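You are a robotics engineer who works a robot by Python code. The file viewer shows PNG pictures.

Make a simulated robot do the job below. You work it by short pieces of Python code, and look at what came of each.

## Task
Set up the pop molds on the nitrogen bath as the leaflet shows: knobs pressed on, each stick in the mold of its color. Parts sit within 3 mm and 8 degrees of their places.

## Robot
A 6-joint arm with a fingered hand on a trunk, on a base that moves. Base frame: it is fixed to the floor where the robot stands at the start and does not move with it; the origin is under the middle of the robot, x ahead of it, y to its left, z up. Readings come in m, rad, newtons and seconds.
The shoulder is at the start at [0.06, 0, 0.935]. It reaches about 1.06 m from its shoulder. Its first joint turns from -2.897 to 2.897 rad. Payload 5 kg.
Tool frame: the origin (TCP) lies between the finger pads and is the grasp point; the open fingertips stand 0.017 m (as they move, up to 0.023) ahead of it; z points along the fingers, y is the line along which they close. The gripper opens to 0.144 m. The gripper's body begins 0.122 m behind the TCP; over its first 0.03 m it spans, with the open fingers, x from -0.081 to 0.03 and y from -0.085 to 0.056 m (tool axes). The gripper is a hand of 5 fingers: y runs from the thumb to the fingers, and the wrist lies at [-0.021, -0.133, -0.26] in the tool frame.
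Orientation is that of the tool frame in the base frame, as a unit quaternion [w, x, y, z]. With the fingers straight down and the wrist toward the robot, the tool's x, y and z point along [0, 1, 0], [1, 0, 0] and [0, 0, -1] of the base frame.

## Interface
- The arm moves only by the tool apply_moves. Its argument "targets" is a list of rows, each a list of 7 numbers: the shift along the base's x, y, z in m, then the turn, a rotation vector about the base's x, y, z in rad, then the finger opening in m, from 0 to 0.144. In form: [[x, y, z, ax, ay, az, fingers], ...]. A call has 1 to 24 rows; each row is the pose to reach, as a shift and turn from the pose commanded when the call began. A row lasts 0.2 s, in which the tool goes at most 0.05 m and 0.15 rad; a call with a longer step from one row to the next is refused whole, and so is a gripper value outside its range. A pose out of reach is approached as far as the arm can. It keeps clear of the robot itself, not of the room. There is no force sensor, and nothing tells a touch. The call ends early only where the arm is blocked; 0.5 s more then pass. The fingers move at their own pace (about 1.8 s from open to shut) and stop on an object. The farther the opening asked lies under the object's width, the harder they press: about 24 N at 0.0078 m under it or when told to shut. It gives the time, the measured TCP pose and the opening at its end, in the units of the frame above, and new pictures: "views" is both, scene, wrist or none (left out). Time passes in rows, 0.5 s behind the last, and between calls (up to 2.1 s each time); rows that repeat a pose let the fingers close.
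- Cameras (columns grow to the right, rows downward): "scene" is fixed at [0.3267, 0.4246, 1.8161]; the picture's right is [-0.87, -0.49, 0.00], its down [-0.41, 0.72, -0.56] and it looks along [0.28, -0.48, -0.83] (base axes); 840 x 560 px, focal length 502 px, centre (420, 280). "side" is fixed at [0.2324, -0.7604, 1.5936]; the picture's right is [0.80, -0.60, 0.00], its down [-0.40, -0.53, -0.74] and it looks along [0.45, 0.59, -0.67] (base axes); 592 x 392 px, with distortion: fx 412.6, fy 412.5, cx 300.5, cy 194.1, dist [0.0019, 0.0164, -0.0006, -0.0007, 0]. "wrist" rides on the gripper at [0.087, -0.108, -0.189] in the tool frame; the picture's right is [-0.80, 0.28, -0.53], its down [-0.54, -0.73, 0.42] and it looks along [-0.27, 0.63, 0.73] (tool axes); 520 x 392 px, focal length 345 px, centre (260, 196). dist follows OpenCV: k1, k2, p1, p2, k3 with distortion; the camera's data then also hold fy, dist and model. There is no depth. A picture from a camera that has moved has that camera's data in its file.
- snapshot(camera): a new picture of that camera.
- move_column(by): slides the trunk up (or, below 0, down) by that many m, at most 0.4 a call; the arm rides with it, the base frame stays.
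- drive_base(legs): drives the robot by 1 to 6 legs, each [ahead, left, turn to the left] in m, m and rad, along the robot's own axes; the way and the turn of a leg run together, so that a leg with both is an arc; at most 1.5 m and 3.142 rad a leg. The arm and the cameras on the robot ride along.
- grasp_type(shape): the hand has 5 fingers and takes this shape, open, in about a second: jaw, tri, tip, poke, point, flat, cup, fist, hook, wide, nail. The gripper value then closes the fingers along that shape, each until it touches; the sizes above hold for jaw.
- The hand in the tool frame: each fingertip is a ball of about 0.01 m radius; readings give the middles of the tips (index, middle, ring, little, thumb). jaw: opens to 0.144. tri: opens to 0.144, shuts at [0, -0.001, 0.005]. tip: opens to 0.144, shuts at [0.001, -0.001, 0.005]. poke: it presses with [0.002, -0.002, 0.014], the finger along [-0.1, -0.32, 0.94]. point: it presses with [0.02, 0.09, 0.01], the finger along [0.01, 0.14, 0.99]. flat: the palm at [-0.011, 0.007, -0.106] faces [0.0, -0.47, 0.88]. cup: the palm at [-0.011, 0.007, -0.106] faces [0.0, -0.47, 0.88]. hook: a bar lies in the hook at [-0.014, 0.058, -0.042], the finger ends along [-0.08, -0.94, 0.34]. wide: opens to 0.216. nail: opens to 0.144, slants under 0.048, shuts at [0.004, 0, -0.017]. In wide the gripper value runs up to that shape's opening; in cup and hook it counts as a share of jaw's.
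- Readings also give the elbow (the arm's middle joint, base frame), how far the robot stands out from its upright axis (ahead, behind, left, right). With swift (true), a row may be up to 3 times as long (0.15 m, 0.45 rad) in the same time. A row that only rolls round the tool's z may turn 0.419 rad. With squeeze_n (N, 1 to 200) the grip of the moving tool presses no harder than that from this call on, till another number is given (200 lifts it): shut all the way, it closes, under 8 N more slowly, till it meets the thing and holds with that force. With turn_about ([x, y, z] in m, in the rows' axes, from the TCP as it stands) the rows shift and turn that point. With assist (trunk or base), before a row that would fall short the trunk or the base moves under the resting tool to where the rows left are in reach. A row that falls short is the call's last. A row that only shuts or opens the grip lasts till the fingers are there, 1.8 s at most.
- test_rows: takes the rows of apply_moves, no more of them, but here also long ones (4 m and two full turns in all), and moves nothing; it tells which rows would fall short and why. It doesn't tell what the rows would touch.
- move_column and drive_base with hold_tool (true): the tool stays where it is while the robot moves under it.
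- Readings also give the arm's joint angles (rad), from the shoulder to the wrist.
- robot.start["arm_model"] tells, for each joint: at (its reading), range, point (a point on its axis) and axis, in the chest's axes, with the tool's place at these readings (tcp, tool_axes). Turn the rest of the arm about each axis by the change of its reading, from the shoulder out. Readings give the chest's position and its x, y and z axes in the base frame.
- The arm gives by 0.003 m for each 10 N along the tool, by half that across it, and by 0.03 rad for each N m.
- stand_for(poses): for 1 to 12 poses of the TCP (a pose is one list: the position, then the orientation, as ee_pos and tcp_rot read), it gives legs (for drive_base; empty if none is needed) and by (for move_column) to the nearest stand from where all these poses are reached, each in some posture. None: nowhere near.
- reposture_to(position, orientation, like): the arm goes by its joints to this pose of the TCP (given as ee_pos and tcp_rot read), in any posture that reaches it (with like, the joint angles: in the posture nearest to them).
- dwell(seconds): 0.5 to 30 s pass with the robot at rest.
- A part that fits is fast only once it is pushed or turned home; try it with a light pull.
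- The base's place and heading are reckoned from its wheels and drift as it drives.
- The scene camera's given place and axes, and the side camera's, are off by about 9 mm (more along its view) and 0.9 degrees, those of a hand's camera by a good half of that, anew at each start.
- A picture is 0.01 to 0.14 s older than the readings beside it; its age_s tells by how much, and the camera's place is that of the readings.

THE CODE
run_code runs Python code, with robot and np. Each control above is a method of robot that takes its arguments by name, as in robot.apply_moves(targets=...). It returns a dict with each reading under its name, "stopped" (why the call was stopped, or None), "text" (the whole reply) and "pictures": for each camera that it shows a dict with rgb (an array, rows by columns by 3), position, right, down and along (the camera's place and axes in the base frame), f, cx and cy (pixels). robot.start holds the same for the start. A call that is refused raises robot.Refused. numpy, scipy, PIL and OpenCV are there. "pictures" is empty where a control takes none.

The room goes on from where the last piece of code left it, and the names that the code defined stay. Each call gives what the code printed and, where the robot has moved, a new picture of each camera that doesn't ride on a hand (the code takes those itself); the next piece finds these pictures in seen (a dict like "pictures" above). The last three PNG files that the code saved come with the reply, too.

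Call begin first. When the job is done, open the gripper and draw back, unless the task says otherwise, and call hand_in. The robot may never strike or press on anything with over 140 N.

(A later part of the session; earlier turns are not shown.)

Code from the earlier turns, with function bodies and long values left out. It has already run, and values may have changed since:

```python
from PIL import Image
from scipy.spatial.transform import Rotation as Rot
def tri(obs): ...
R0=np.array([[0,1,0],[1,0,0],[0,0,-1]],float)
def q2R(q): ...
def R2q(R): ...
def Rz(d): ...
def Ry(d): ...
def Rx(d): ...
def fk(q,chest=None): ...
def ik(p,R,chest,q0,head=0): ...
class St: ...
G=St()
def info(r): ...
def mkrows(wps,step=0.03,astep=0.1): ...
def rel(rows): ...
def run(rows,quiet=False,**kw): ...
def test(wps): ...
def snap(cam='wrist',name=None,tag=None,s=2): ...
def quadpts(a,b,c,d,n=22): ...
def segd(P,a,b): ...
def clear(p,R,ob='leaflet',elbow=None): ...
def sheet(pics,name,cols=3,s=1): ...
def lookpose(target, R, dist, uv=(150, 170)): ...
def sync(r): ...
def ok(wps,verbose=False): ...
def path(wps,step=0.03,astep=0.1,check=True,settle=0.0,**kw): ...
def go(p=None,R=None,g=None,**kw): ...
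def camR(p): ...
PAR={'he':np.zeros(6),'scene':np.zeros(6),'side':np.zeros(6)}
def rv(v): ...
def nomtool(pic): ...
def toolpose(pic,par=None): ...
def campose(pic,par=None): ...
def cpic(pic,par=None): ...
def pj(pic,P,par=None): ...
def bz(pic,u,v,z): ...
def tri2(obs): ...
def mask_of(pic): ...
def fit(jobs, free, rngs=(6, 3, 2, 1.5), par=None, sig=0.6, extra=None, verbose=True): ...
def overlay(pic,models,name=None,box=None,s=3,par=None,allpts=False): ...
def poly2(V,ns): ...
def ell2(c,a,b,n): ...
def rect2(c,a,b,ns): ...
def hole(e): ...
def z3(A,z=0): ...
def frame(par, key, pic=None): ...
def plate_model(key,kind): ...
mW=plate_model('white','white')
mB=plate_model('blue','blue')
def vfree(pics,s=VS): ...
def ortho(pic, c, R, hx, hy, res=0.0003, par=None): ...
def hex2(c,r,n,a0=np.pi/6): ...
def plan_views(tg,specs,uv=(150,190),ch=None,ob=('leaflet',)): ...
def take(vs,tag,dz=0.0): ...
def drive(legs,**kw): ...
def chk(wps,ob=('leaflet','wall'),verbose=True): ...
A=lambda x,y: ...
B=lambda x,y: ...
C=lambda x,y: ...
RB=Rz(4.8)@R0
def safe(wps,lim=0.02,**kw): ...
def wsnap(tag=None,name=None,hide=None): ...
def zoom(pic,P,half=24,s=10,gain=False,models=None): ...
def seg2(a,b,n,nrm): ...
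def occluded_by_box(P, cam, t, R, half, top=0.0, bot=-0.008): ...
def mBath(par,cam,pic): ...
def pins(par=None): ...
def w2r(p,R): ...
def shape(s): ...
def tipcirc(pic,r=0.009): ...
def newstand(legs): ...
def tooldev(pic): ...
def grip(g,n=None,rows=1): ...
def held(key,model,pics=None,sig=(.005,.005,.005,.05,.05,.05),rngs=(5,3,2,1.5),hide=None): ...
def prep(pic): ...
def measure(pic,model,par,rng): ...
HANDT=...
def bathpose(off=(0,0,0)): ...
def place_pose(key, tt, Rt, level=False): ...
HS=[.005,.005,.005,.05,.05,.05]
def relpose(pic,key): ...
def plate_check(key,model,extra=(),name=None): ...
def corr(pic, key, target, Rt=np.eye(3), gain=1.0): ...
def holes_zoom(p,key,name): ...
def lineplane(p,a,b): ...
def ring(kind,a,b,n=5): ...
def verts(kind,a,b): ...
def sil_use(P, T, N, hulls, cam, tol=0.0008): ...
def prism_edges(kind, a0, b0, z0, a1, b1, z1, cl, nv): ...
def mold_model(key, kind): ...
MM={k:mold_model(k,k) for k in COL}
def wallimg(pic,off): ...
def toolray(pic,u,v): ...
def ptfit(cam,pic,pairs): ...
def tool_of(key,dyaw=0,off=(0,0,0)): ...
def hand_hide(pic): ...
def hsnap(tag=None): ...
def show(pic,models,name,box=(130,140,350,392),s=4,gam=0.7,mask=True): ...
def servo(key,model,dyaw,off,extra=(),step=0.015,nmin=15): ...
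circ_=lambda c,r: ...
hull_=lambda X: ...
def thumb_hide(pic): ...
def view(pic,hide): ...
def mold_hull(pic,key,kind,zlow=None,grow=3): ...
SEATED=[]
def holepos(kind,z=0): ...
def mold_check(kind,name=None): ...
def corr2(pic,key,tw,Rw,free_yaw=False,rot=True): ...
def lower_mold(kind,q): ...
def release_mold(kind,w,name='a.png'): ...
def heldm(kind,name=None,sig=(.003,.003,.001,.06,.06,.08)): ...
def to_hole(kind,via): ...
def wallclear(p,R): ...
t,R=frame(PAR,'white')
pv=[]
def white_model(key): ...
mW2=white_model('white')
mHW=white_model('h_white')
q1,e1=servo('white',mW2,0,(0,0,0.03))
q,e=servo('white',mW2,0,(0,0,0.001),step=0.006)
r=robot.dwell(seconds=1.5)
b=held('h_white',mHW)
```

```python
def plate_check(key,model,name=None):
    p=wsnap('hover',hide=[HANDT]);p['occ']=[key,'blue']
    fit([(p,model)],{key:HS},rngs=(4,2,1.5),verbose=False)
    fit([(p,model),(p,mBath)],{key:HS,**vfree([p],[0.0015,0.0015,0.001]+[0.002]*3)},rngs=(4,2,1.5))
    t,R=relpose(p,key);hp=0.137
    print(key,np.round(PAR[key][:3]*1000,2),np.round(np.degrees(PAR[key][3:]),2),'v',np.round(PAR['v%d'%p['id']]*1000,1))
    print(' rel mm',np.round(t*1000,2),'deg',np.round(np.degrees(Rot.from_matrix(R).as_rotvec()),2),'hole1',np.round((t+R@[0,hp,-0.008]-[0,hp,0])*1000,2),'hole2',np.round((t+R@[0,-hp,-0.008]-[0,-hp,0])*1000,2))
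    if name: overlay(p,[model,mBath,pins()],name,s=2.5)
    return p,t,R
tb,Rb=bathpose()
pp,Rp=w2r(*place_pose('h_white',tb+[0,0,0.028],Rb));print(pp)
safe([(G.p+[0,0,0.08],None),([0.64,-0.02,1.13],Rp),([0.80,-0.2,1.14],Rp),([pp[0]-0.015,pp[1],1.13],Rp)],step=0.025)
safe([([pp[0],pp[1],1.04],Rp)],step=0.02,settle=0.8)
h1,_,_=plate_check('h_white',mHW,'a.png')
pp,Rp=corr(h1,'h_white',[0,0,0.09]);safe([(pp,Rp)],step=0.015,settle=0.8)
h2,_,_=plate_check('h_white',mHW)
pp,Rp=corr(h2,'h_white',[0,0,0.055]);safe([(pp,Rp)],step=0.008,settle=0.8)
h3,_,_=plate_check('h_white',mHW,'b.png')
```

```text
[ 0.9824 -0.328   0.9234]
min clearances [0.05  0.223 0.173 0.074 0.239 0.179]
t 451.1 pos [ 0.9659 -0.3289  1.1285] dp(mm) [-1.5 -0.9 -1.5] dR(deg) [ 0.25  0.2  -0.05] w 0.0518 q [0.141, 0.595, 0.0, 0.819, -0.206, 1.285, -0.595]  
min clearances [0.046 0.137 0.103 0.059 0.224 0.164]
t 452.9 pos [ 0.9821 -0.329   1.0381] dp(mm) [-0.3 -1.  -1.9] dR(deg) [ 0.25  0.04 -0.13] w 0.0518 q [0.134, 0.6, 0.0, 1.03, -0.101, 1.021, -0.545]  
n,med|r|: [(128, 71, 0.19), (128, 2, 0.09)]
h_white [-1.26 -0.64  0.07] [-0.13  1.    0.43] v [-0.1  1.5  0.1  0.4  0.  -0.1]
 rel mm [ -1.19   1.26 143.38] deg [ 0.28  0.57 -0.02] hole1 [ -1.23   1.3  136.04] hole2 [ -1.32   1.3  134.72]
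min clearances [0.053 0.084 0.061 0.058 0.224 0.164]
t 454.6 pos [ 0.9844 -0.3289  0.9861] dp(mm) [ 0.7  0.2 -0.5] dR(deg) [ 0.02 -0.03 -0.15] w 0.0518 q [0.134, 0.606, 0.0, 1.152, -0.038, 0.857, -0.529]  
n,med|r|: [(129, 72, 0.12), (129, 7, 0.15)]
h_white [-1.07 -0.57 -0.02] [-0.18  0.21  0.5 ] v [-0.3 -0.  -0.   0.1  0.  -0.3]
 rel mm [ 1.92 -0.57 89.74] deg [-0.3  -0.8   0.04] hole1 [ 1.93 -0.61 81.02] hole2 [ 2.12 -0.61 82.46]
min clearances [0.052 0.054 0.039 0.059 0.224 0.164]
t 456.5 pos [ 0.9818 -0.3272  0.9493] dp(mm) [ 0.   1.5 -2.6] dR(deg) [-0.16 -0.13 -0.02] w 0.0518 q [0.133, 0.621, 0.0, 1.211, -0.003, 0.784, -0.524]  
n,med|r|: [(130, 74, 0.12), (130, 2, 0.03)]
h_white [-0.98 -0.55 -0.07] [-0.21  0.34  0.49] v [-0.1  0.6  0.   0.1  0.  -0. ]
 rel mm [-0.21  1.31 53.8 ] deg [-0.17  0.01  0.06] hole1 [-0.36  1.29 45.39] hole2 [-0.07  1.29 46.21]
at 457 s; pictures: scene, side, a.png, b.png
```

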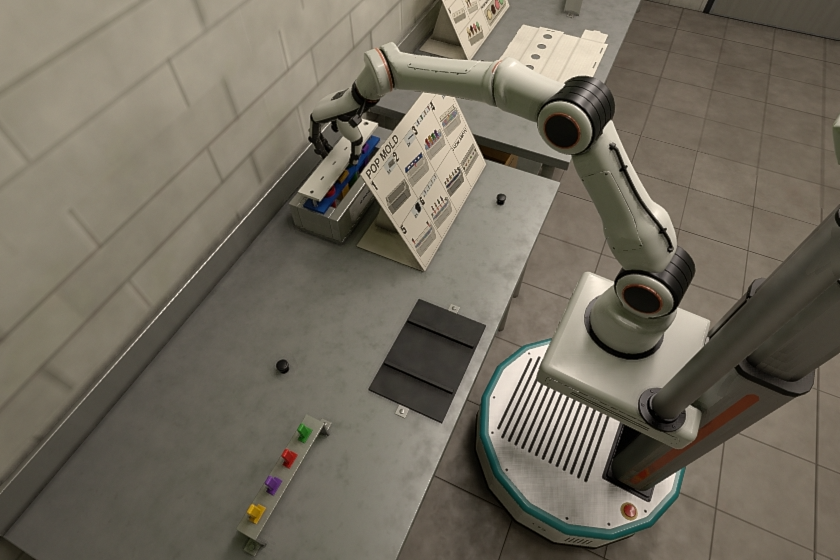

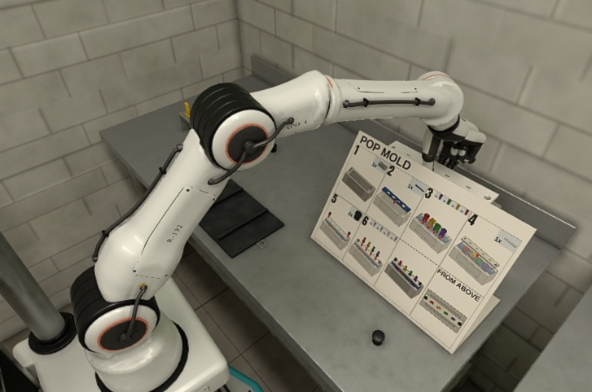

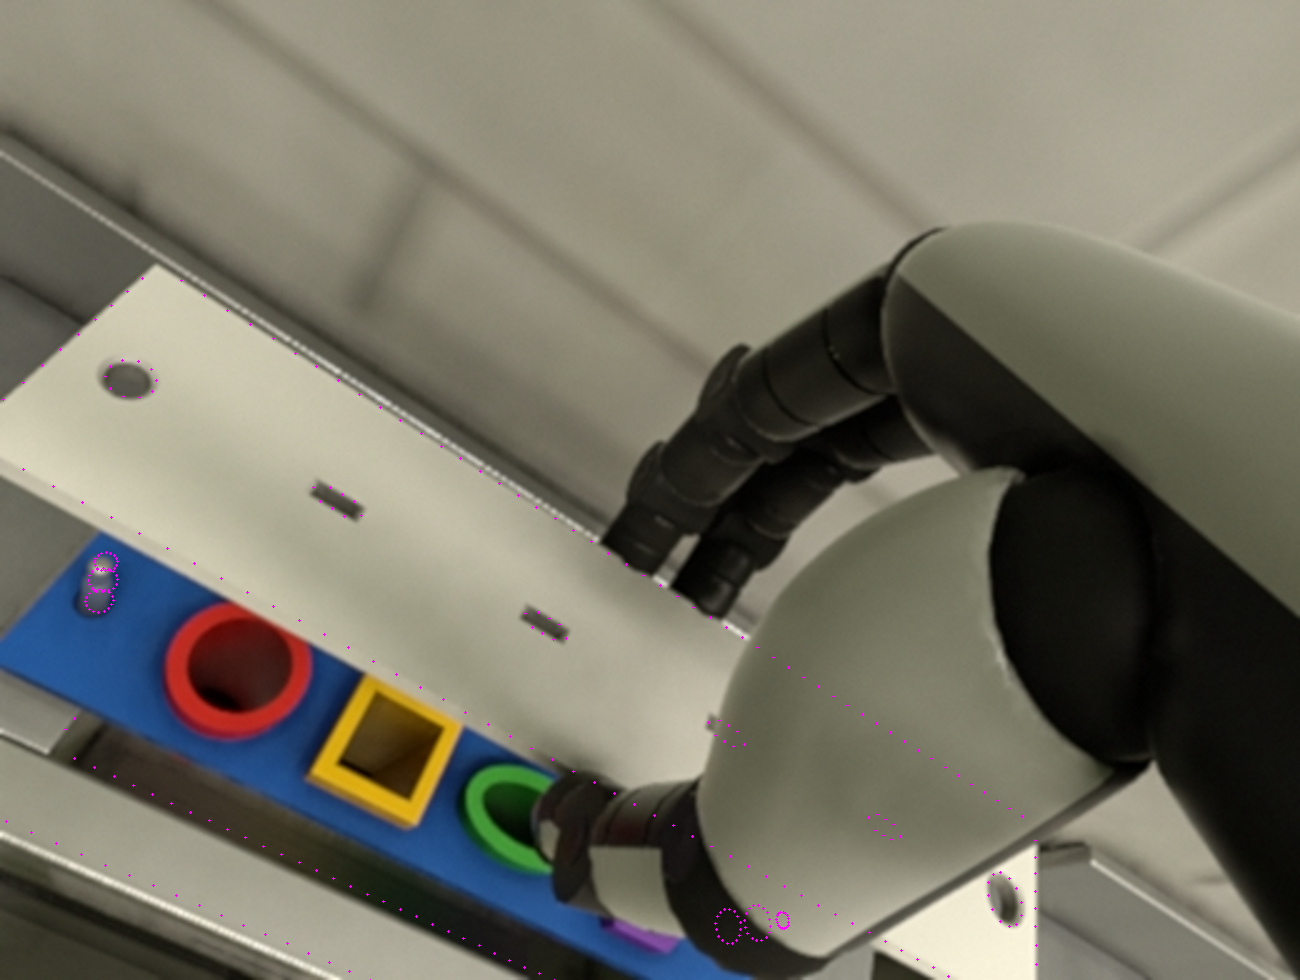

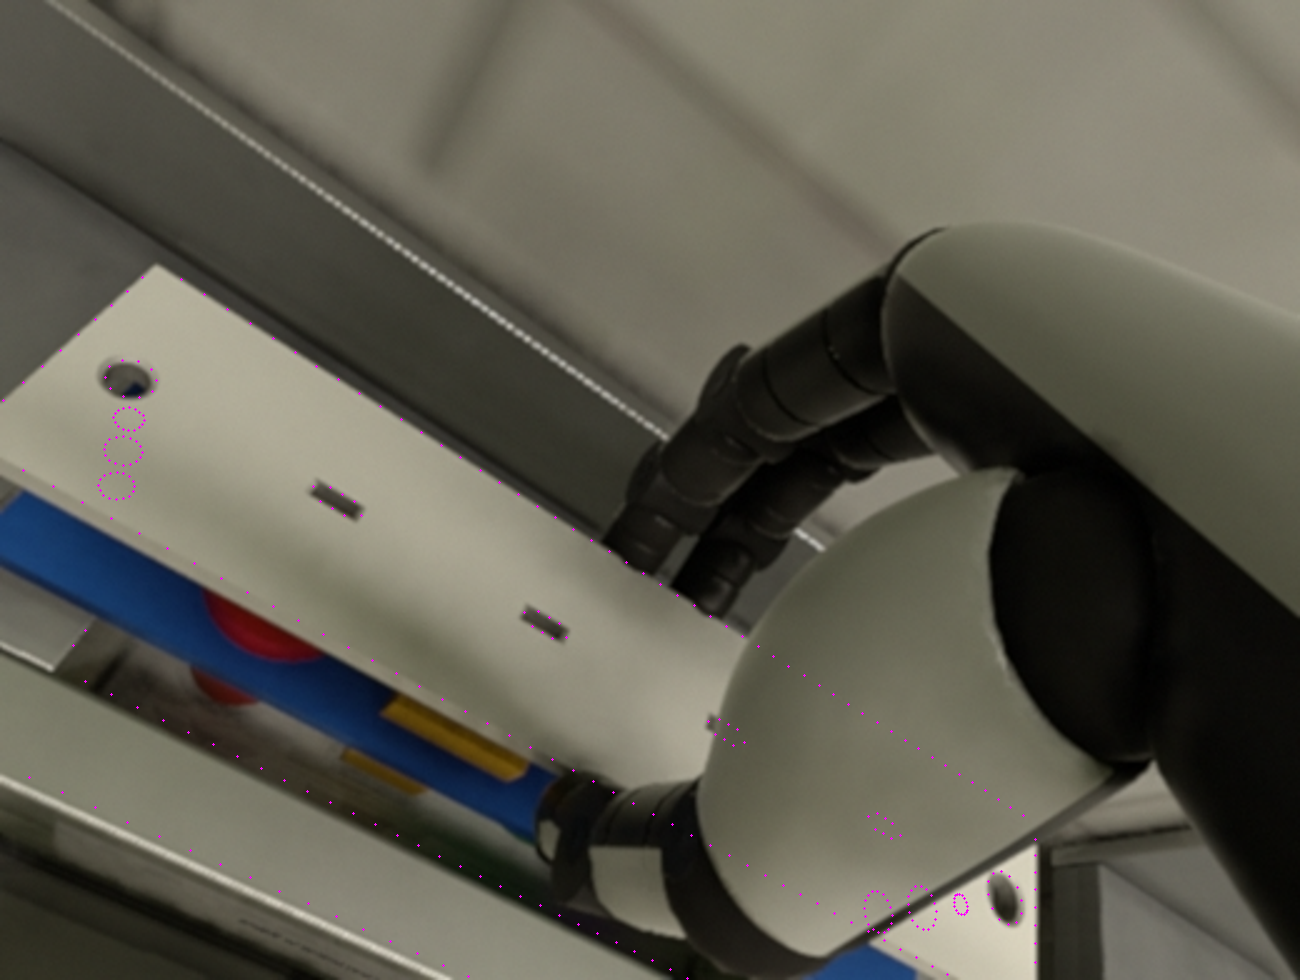

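```python
for p in (h1,h2,h3): PAR['v%d'%p['id']]=np.zeros(6)
def white_hull(p,key='h_white',grow=3):
    t,R=frame(PAR,key,p);V=np.array([(x,y,z) for x in(-.0293,.0293) for y in(-.1505,.1505) for z in(0,-.008)]);uv=pj(p,V@R.T+t)
    return hull_([uv+grow*np.array(d) for d in ((1,0),(-1,0),(0,1),(0,-1))])
def under_jobs(p,key='h_white'):
    wh=[white_hull(p,key)] if key else [];p['zmin']={k:-0.010 for k in SEATED}
    pm=view(p,p['hide']+wh);pb=view(p,p['hide']+wh+[mold_hull(p,k,k,-0.012) for k in SEATED])
    return [(p,mBath),(pb,mB)]+[(pm,MM[k]) for k in ('red','yellow')]
PAR['st5']=PAR['st5']+[-0.003,0.001,0,0,0,0]
jobs=sum([under_jobs(p) for p in (h1,h2,h3)],[])
SD=fit(jobs,{'st5':[.004,.004,.0005,.0005,.0005,.004],**vfree([h1,h2,h3],[0.0008]*3+[0.0015]*3)},rngs=(7,4,2,1.5))
print(PAR['st5']*1000,SD['st5']*1000)
for p in (h1,h2,h3):
    t,R=relpose(p,'h_white');print(np.round(t*1000,2),np.round(np.degrees(Rot.from_matrix(R).as_rotvec()),2),np.round(PAR['v%d'%p['id']]*1000,1))
Image.fromarray(np.hstack([overlay(p,[mBath,pins(),MM['red'],MM['yellow']],None,(0,130,250,392),3) for p in (h1,h3)])).save('a.png')
```

```text
n,med|r|: [(128, 41, 0.22), (128, 23, 0.7), (128, 42, 0.07), (128, 28, 0.14), (129, 37, 0.18), (129, 10, 0.61), (129, 22, 0.14), (129, 14, 0.14), (130, 36, 0.2), (130, 0, None), (130, 0, None), (130, 2, 0.05)]
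[ 3.7189 -0.0336 -0.2972 -0.0144  0.2832  3.0028] [0.4889 0.522  0.3836 0.4973 0.4966 1.2463]
[  2.9    1.42 143.6 ] [ 0.18 -0.1   0.19] [ 0.5  0.8  0.   0.3 -0.2  0.1]
[ 5.65 -0.57 90.62] [-0.34 -0.67  0.19] [ 0.1 -0.7  0.5 -0.1  0.   0.1]
[ 2.68  1.33 54.69] [-0.17  0.02  0.2 ] [-0.4 -0.1  0.5  0.1  0.1  0. ]
at 457 s; pictures: a.png
```

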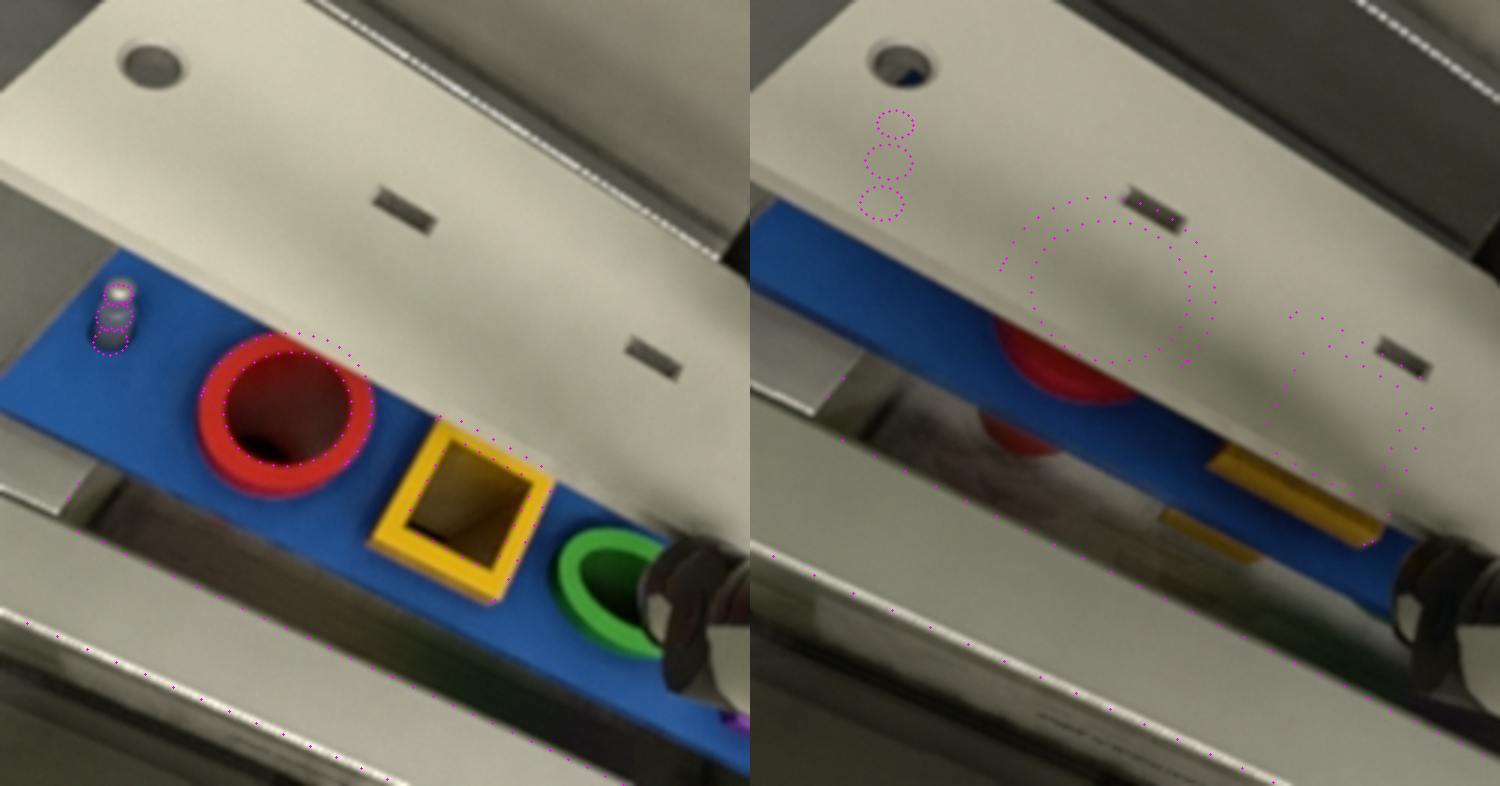

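```python
pp,Rp=corr(h3,'h_white',[0,0,0.054]);print(pp-G.p);go(pp,Rp,step=0.003,settle=0.8)
h4,t_,R_=plate_check('h_white',mHW)
if np.abs(t_[:2]).max()>0.0008:
    pp,Rp=corr(h4,'h_white',[0,0,0.054]);go(pp,Rp,step=0.003,settle=0.8);h4,t_,R_=plate_check('h_white',mHW)
assert np.abs(t_[:2]).max()<0.0014
pp,Rp=corr(h4,'h_white',[0,0,0.041]);print(pp-G.p);go(pp,G.R,step=0.003,settle=0.8)
h5,_,_=plate_check('h_white',mHW)
holes_zoom(h5,'h_white','a.png')
```

```text
[-0.0026 -0.0016 -0.0007]
t 457.8 pos [ 0.98   -0.3288  0.9502] dp(mm) [ 0.8  1.5 -1. ] dR(deg) [0.15 0.05 0.26] w 0.0518 q [0.138, 0.62, 0.0, 1.213, 0.005, 0.794, -0.536]  
n,med|r|: [(131, 73, 0.12), (131, 37, 0.34)]
h_white [-0.97 -0.58 -0.05] [-0.19  0.23  0.5 ] v [-0.9 -0.3  1.3  0.3  0.2 -0. ]
 rel mm [-0.07 -0.26 56.1 ] deg [0.27 0.13 0.25] hole1 [-0.68 -0.22 48.75] hole2 [ 0.5  -0.22 47.46]
[ 0.0001  0.0003 -0.0151]
t 459.9 pos [ 0.9789 -0.3302  0.9347] dp(mm) [-0.4 -0.2 -1.4] dR(deg) [0.15 0.05 0.26] w 0.0522 q [0.14, 0.627, 0.0, 1.239, 0.026, 0.756, -0.538]  
n,med|r|: [(132, 73, 0.08), (132, 54, 0.26)]
h_white [-2.77 -0.37  0.21] [-0.44 -5.07 -0.42] v [-0.2  0.1 -0.5  0.1  0.9 -0.5]
 rel mm [-2.63 -0.61 39.52] deg [ 0.06 -5.14 -0.67] hole1 [-0.31 -0.61 31.77] hole2 [-3.51 -0.6  31.34]
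at 460 s; pictures: scene, side, a.png
```

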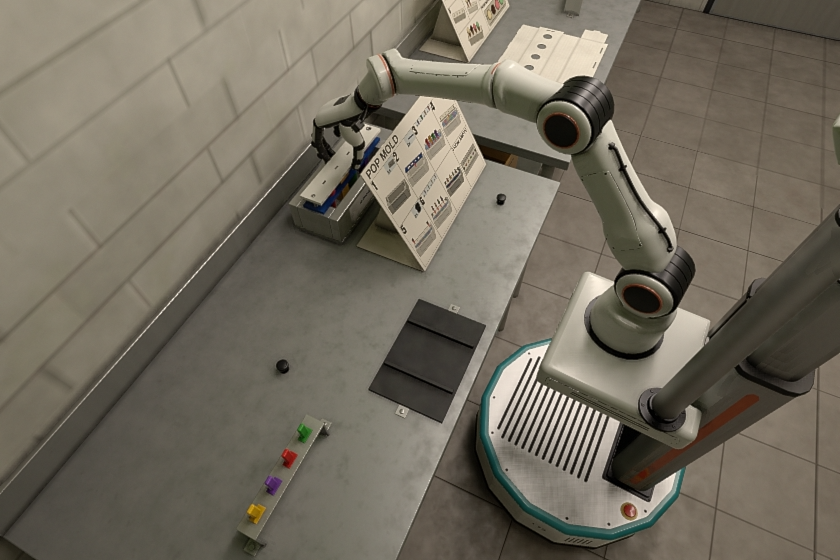

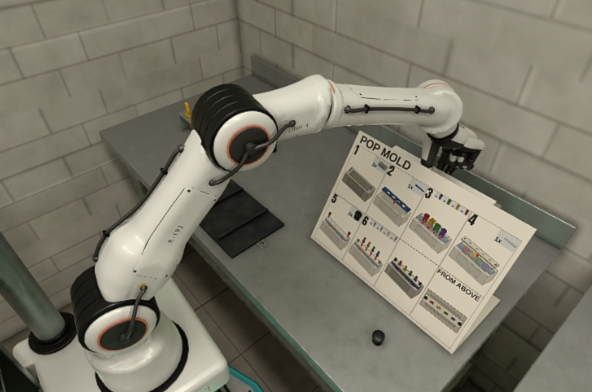

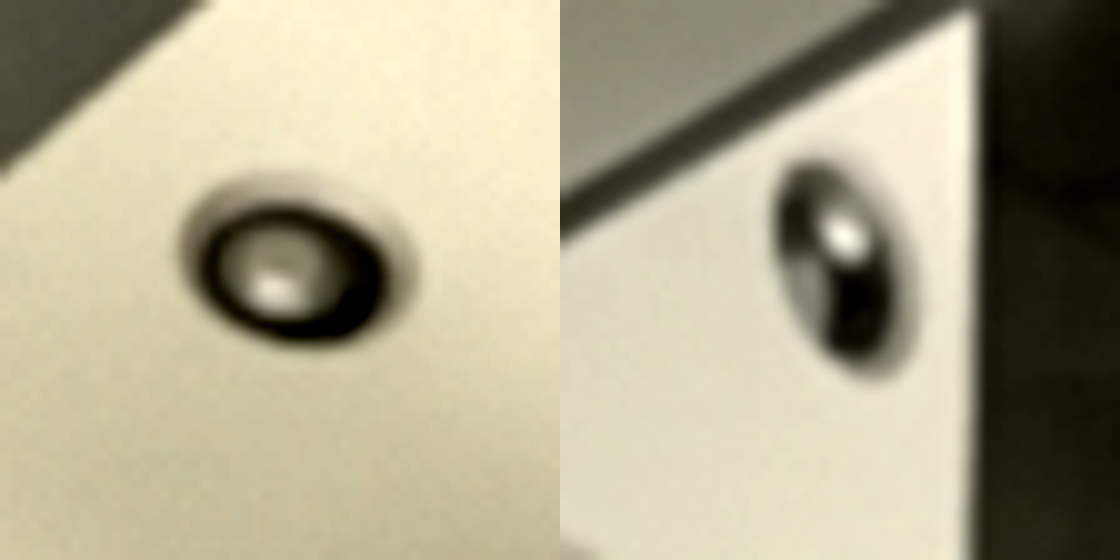

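```python
print(h4['fingertips'],h5['fingertips'])
Image.fromarray(np.vstack([overlay(p,[],None,(0,90,440,392),2.6) for p in (h4,h5)])).save('a.png')
overlay(h5,[mHW,mBath,tipcirc(h5)],'b.png',(0,90,440,392),3);
```

```text
[[0.0134, 0.0359, 0.0058], [-0.0126, 0.0362, 0.0047], [-0.0346, -0.0061, -0.0929], [-0.0535, -0.0077, -0.0999], [0.0007, -0.0383, 0.004]] [[0.0127, 0.0367, 0.0057], [-0.0129, 0.0367, 0.0052], [-0.0346, -0.0061, -0.0929], [-0.0535, -0.0077, -0.0999], [0.0002, -0.0368, 0.0037]]
at 460 s; pictures: a.png, b.png
```

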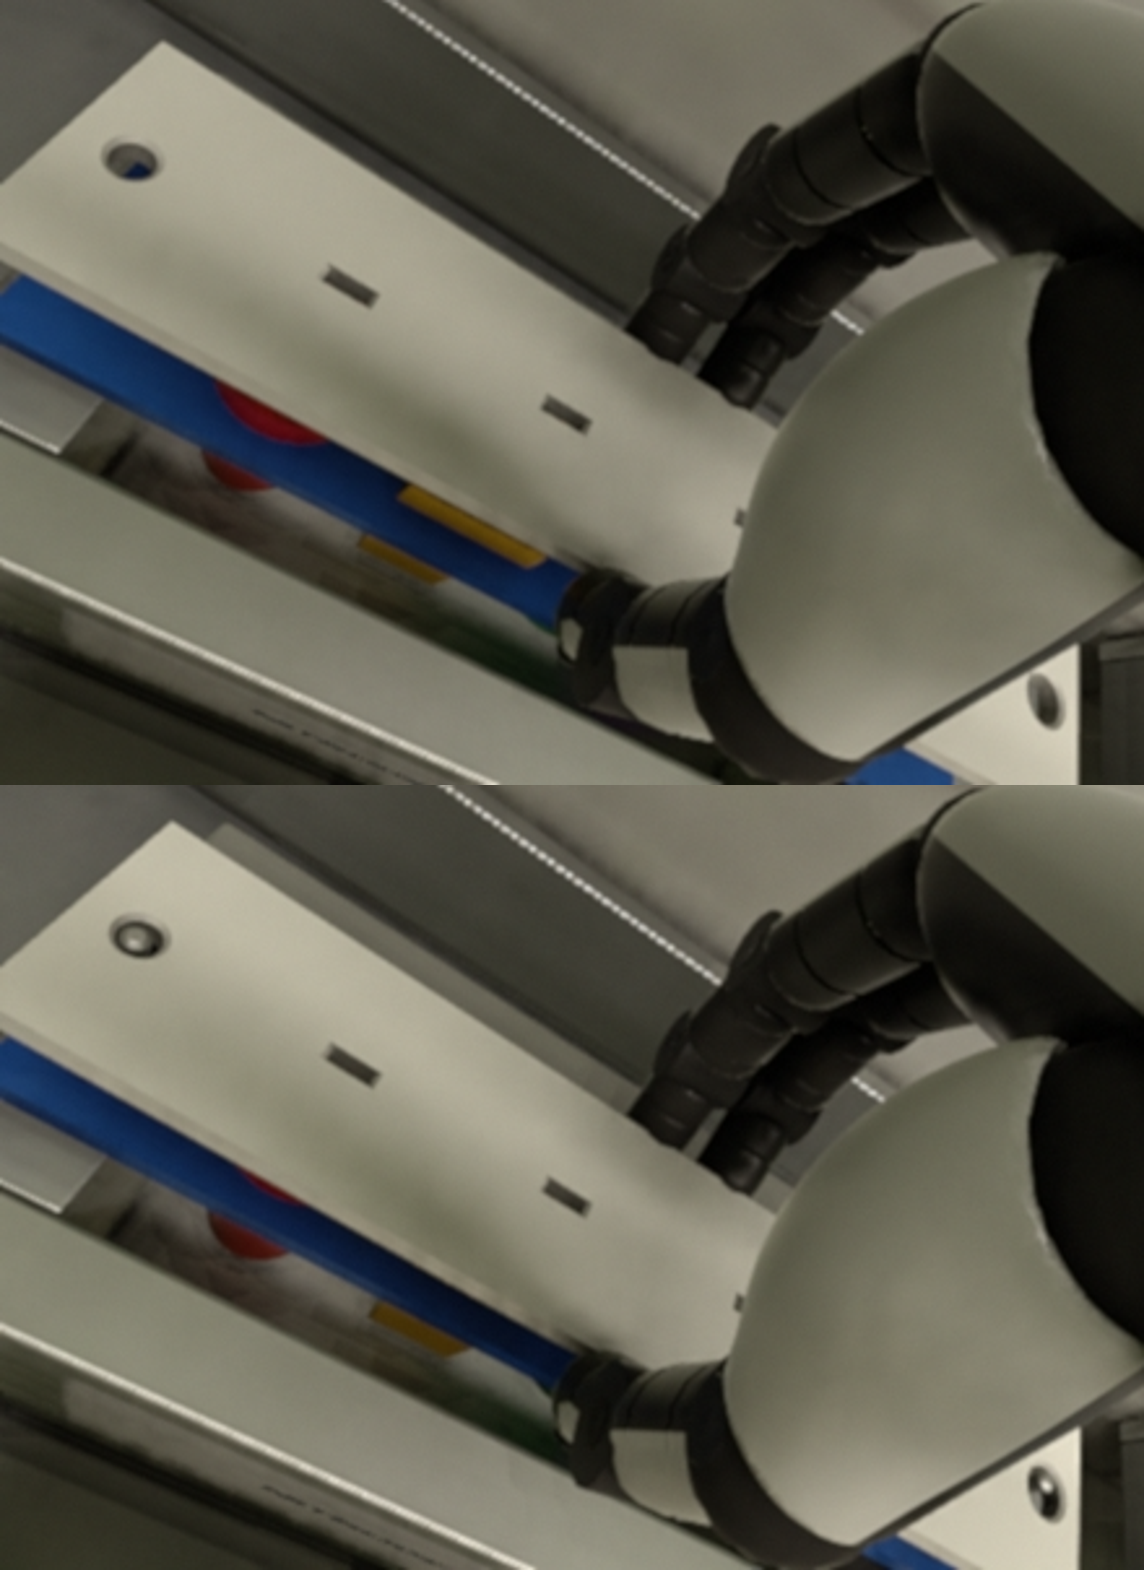

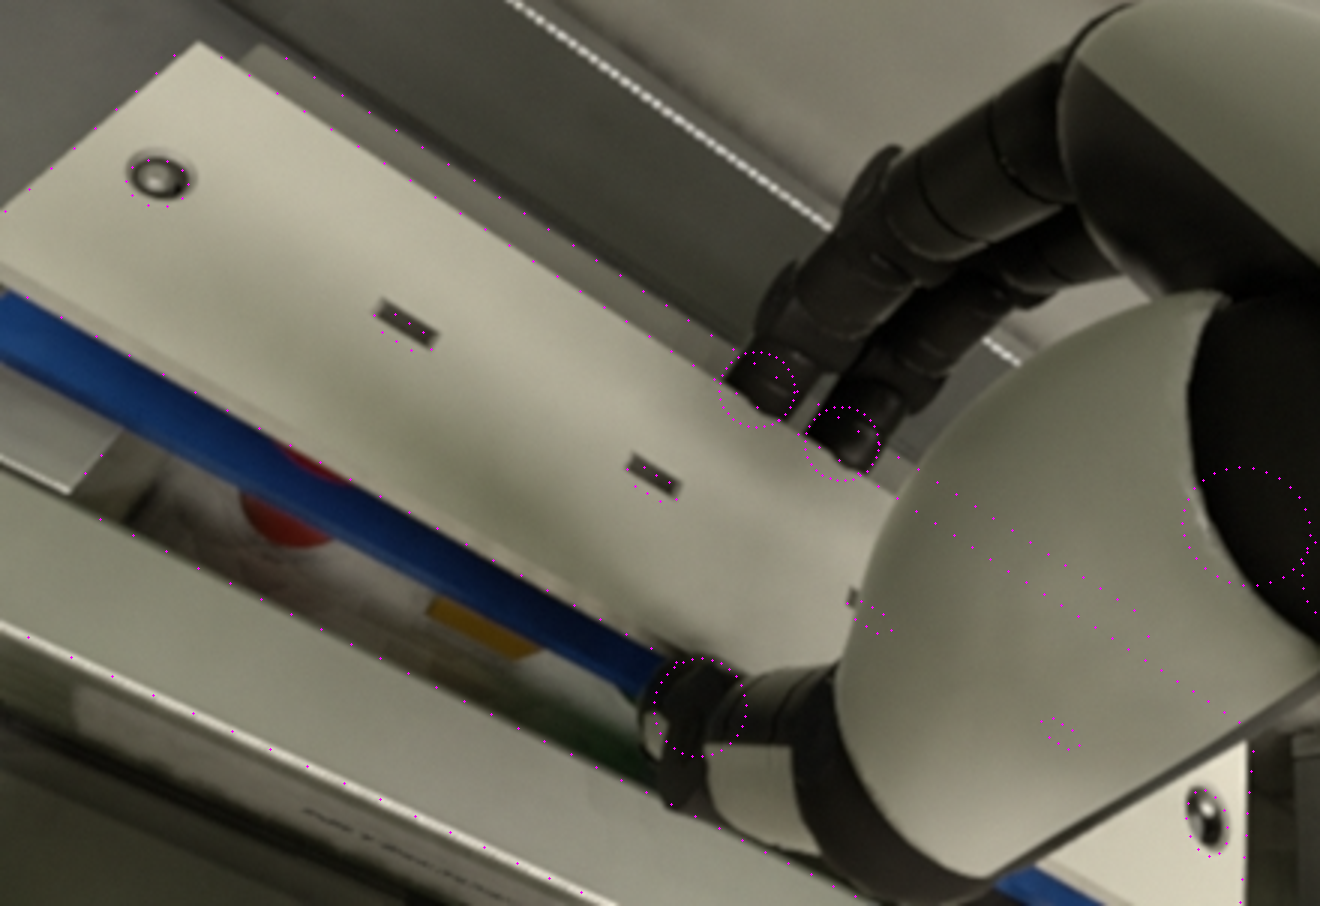

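```python
mHW=plate_model('h_white','white');PAR['h_white']=np.array([-0.001,-0.0005,0,0,0,0.0]);HS=[.003,.003,.001,.03,.01,.03]
h5,t_,R_=plate_check('h_white',mHW)
pp,Rp=corr(h5,'h_white',[0,0,0.040],Rt=Rot.from_rotvec(Rot.from_matrix(R_).as_rotvec()*[0,1,0]).as_matrix());print(pp-G.p);go(pp,Rp,step=0.003,settle=0.8)
h6,t_,R_=plate_check('h_white',mHW)
holes_zoom(h6,'h_white','a.png')
```

```text
n,med|r|: [(133, 74, 0.09), (133, 54, 0.25)]
h_white [-0.91 -0.28 -0.08] [-0.48  0.19 -0.6 ] v [-0.2  0.1 -0.5  0.1  0.9 -0.6]
 rel mm [-0.77 -0.52 39.24] deg [ 0.01  0.13 -0.84] hole1 [ 1.22 -0.53 31.27] hole2 [-2.79 -0.5  31.21]
[0.0007 0.0006 0.0008]
t 461.0 pos [ 0.9778 -0.3287  0.9352] dp(mm) [-2.2  0.7 -1.6] dR(deg) [ 0.15  0.22 -0.09] w 0.0522 q [0.14, 0.63, 0.0, 1.232, 0.031, 0.763, -0.552]  
n,med|r|: [(134, 73, 0.1), (134, 53, 0.25)]
h_white [-0.93 -0.47  0.01] [-0.44  0.29 -0.32] v [ 0.6 -0.2 -0.5 -0.1  0.8 -0.2]
 rel mm [-0.14  0.26 40.  ] deg [ 0.    0.32 -0.06] hole1 [-0.05  0.26 32.  ] hole2 [-0.33  0.26 32.  ]
at 461 s; pictures: scene, side, a.png
```

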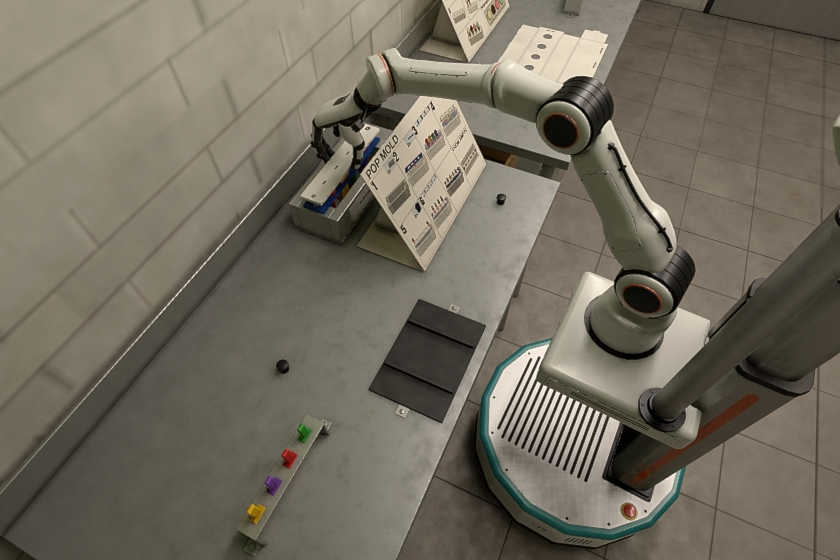

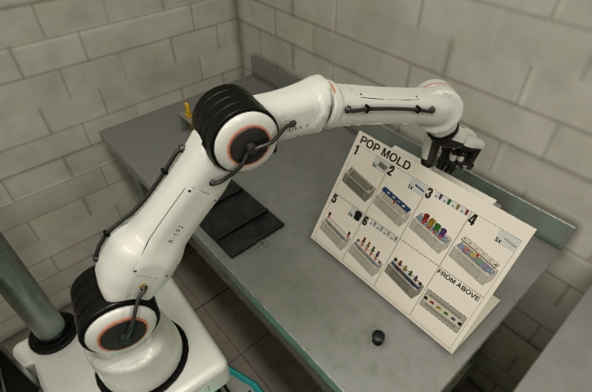

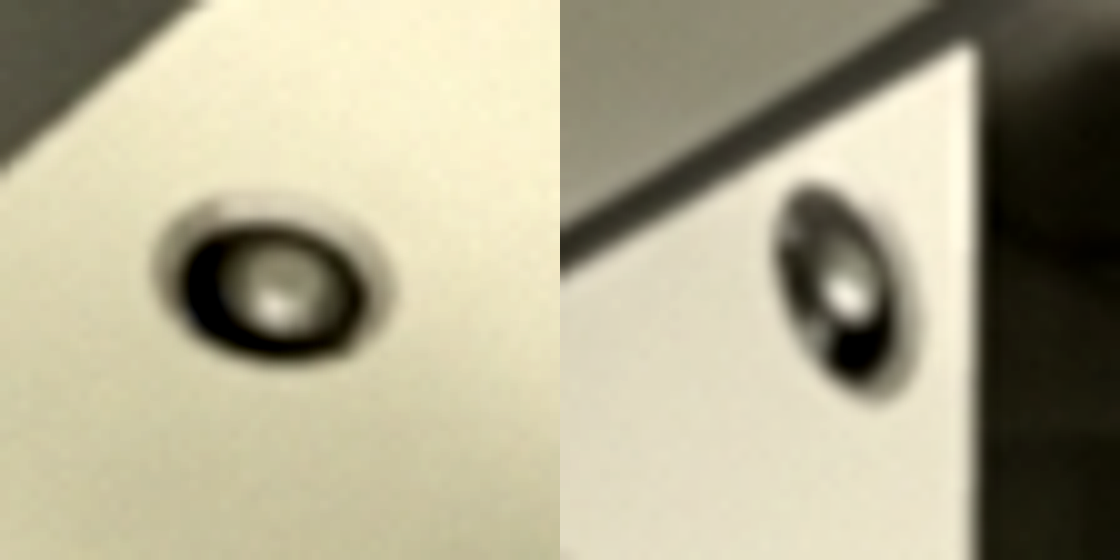

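```python
go(G.p+[0,0,-0.007],step=0.002,settle=0.6);h7,t_,R_=plate_check('h_white',mHW)
assert abs(np.degrees(Rot.from_matrix(R_).as_rotvec()[0]))<1.3
go(G.p+[0,0,0.0285-t_[2]],step=0.002,settle=0.6);h8,t_,R_=plate_check('h_white',mHW)
holes_zoom(h8,'h_white','a.png')
```

```text
t 462.5 pos [ 0.9799 -0.3302  0.9281] dp(mm) [-0.1 -0.8 -1.7] dR(deg) [ 0.14  0.38 -0.25] w 0.052 q [0.14, 0.635, 0.0, 1.243, 0.038, 0.745, -0.55]  
n,med|r|: [(135, 67, 0.13), (135, 55, 0.18)]
h_white [-1.04 -0.59  0.07] [0.28 0.5  0.22] v [-0.9  0.4 -0.9 -0.3  1.1  0.3]
 rel mm [-0.26 -0.31 33.05] deg [0.75 0.59 0.33] hole1 [-1.14 -0.22 26.84] hole2 [ 0.44 -0.19 23.26]
t 463.8 pos [ 0.9797 -0.329   0.9237] dp(mm) [-0.3  0.4 -1.6] dR(deg) [ 0.07  0.29 -0.25] w 0.052 q [0.138, 0.639, 0.0, 1.248, 0.042, 0.733, -0.546]  
n,med|r|: [(136, 68, 0.13), (136, 54, 0.29)]
h_white [-0.87 -0.56 -0.03] [-0.62  0.4   0.1 ] v [-0.2  0.2  0.2  0.2  0.7 -0.1]
 rel mm [ 0.23  0.28 28.5 ] deg [-0.22  0.44  0.14] hole1 [-0.17  0.24 19.98] hole2 [ 0.5   0.25 21.02]
at 464 s; pictures: scene, side, a.png
```

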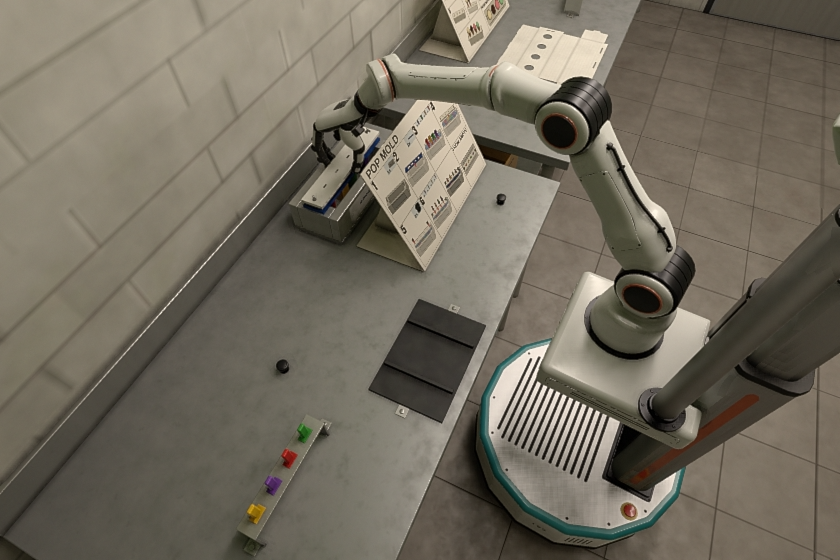

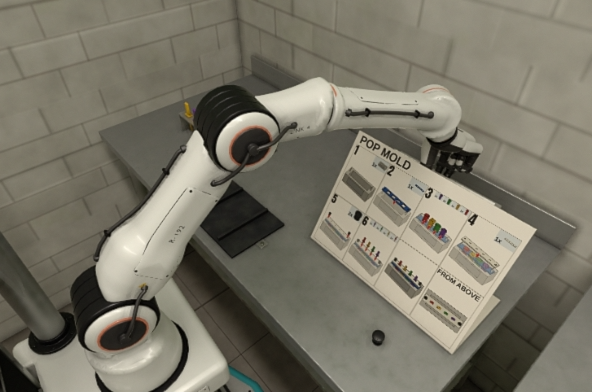

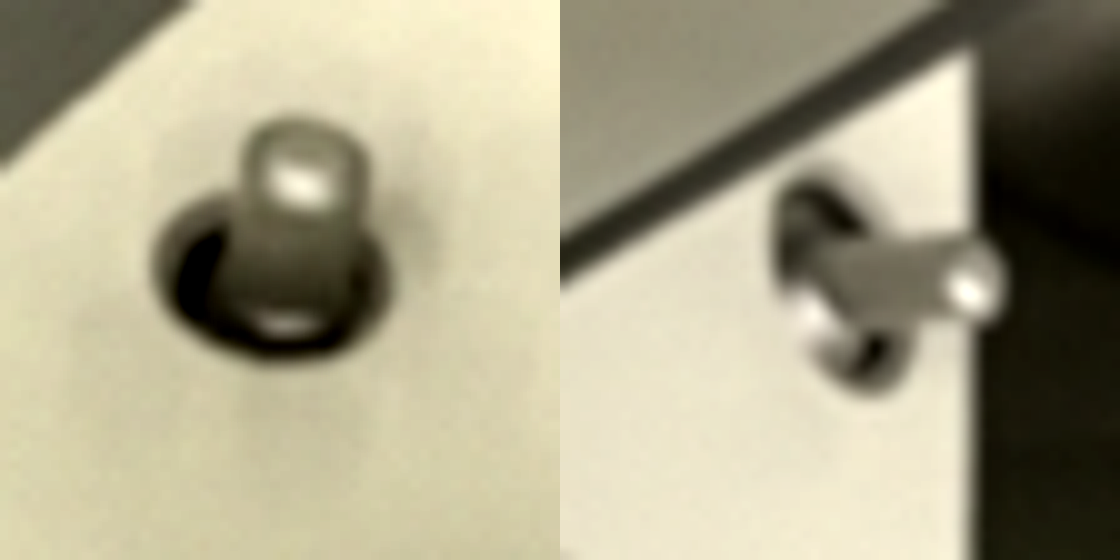

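```python
grip(0.056,rows=2);grip(0.066,rows=2)
h9=hsnap('rel')
go(G.p+[0,0,0.02],g=0.072,step=0.005,quiet=True);go(G.p+[0,0,0.05],step=0.015,settle=0.6,quiet=True)
s2=[h9,hsnap('seat')]
safe([([0.985,-0.43,0.99],RB)],settle=0.8,quiet=True);s2.append(hsnap('seat'))
safe([([0.988,-0.50,0.975],RB)],settle=0.8,quiet=True);s2.append(hsnap('seat'))
safe([([0.965,-0.24,0.975],RB)],settle=0.8,quiet=True);s2.append(hsnap('seat'))
safe([([0.955,-0.30,1.13],RB)],quiet=True);go(g=0.144,quiet=True)
for p,R in [([0.92,-0.33,1.14],Rz(-25)@Ry(8)@R0),([0.90,-0.28,1.14],Rz(-50)@Ry(5)@R0)]:
    safe([(p,R)],settle=0.8,quiet=True);s2.append(wsnap('seat'))
PAR['white']=PAR['bath']+[0,0,0.028,0,0,0]
for p in s2:p['occ']=['blue','white']
SD=fit([(p,m) for p in s2 for m in (mW,mBath)],{'white':[.003,.003,.003,.02,.02,.02],'st5':[.002,.002,.0003,.0003,.0003,.002],**vfree(s2)},rngs=(3,2,1.5))
t,R=relpose(s2[0],'white');print(t*1000,np.degrees(Rot.from_matrix(R).as_rotvec()),PAR['st5']*1000);print([np.round(PAR['v%d'%p['id']]*1000,1) for p in s2])
overlay(s2[5],[mW,mBath,pins()],'a.png',(0,150,300,350),4);sheet(s2[1:5],'b.png',2,1.4)
```

```text
w 0.0564 tips [[0.0139, 0.037, 0.0061], [-0.012, 0.0381, 0.0056], [-0.0346, -0.0061, -0.0929], [-0.0535, -0.0077, -0.0999], [0.0001, -0.0401, 0.0043]] [-0.0004  0.0008 -0.002 ]
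w 0.0659 tips [[0.0134, 0.0427, 0.0057], [-0.0117, 0.0434, 0.0065], [-0.035, -0.0087, -0.0799], [-0.0515, -0.0099, -0.0904], [-0.0002, -0.0448, 0.0041]] [-0.0018  0.     -0.0019]
min clearances [0.048 0.088 0.062 0.062 0.226 0.166]
min clearances [0.047 0.073 0.05  0.065 0.229 0.169]
min clearances [0.042 0.072 0.047 0.067 0.231 0.171]
min clearances [0.033 0.091 0.058 0.071 0.235 0.175]
min clearances [0.054 0.228 0.179 0.084 0.222 0.191]
min clearances [0.058 0.252 0.185 0.104 0.193 0.211]
n,med|r|: [(137, 68, 0.09), (137, 56, 0.23), (138, 68, 0.08), (138, 77, 0.23), (139, 68, 0.24), (139, 81, 0.25), (140, 33, 0.12), (140, 63, 0.12), (141, 53, 0.5), (141, 52, 0.13), (142, 123, 0.11), (142, 178, 0.19), (143, 165, 0.09), (143, 184, 0.19)]
[-0.2765  0.4458 28.0308] [ 0.0282  0.6275 -0.0108] [ 3.7834  0.4665 -0.3858 -0.0305  0.405   1.3548]
[array([ 0.9,  0.5, -0.3,  0.6,  0.2,  0.4]), array([-0.6,  0.7, -0.1,  0.9,  1.1,  0.7]), array([-0.2, -0.6, -0.5, -0.5,  1.8, -1.1]), array([-0.4, -0.6,  0.2,  0.6,  0.2, -0.9]), array([-0.7,  0.3, -0.6,  0.2,  0.1, -0.6]), array([ 0.6, -0.3,  0.4, -1.4, -1. ,  0.6]), array([ 0.4, -0. ,  0.5, -1.6, -0.2,  0. ])]
at 483 s; pictures: scene, side, a.png, b.png
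```

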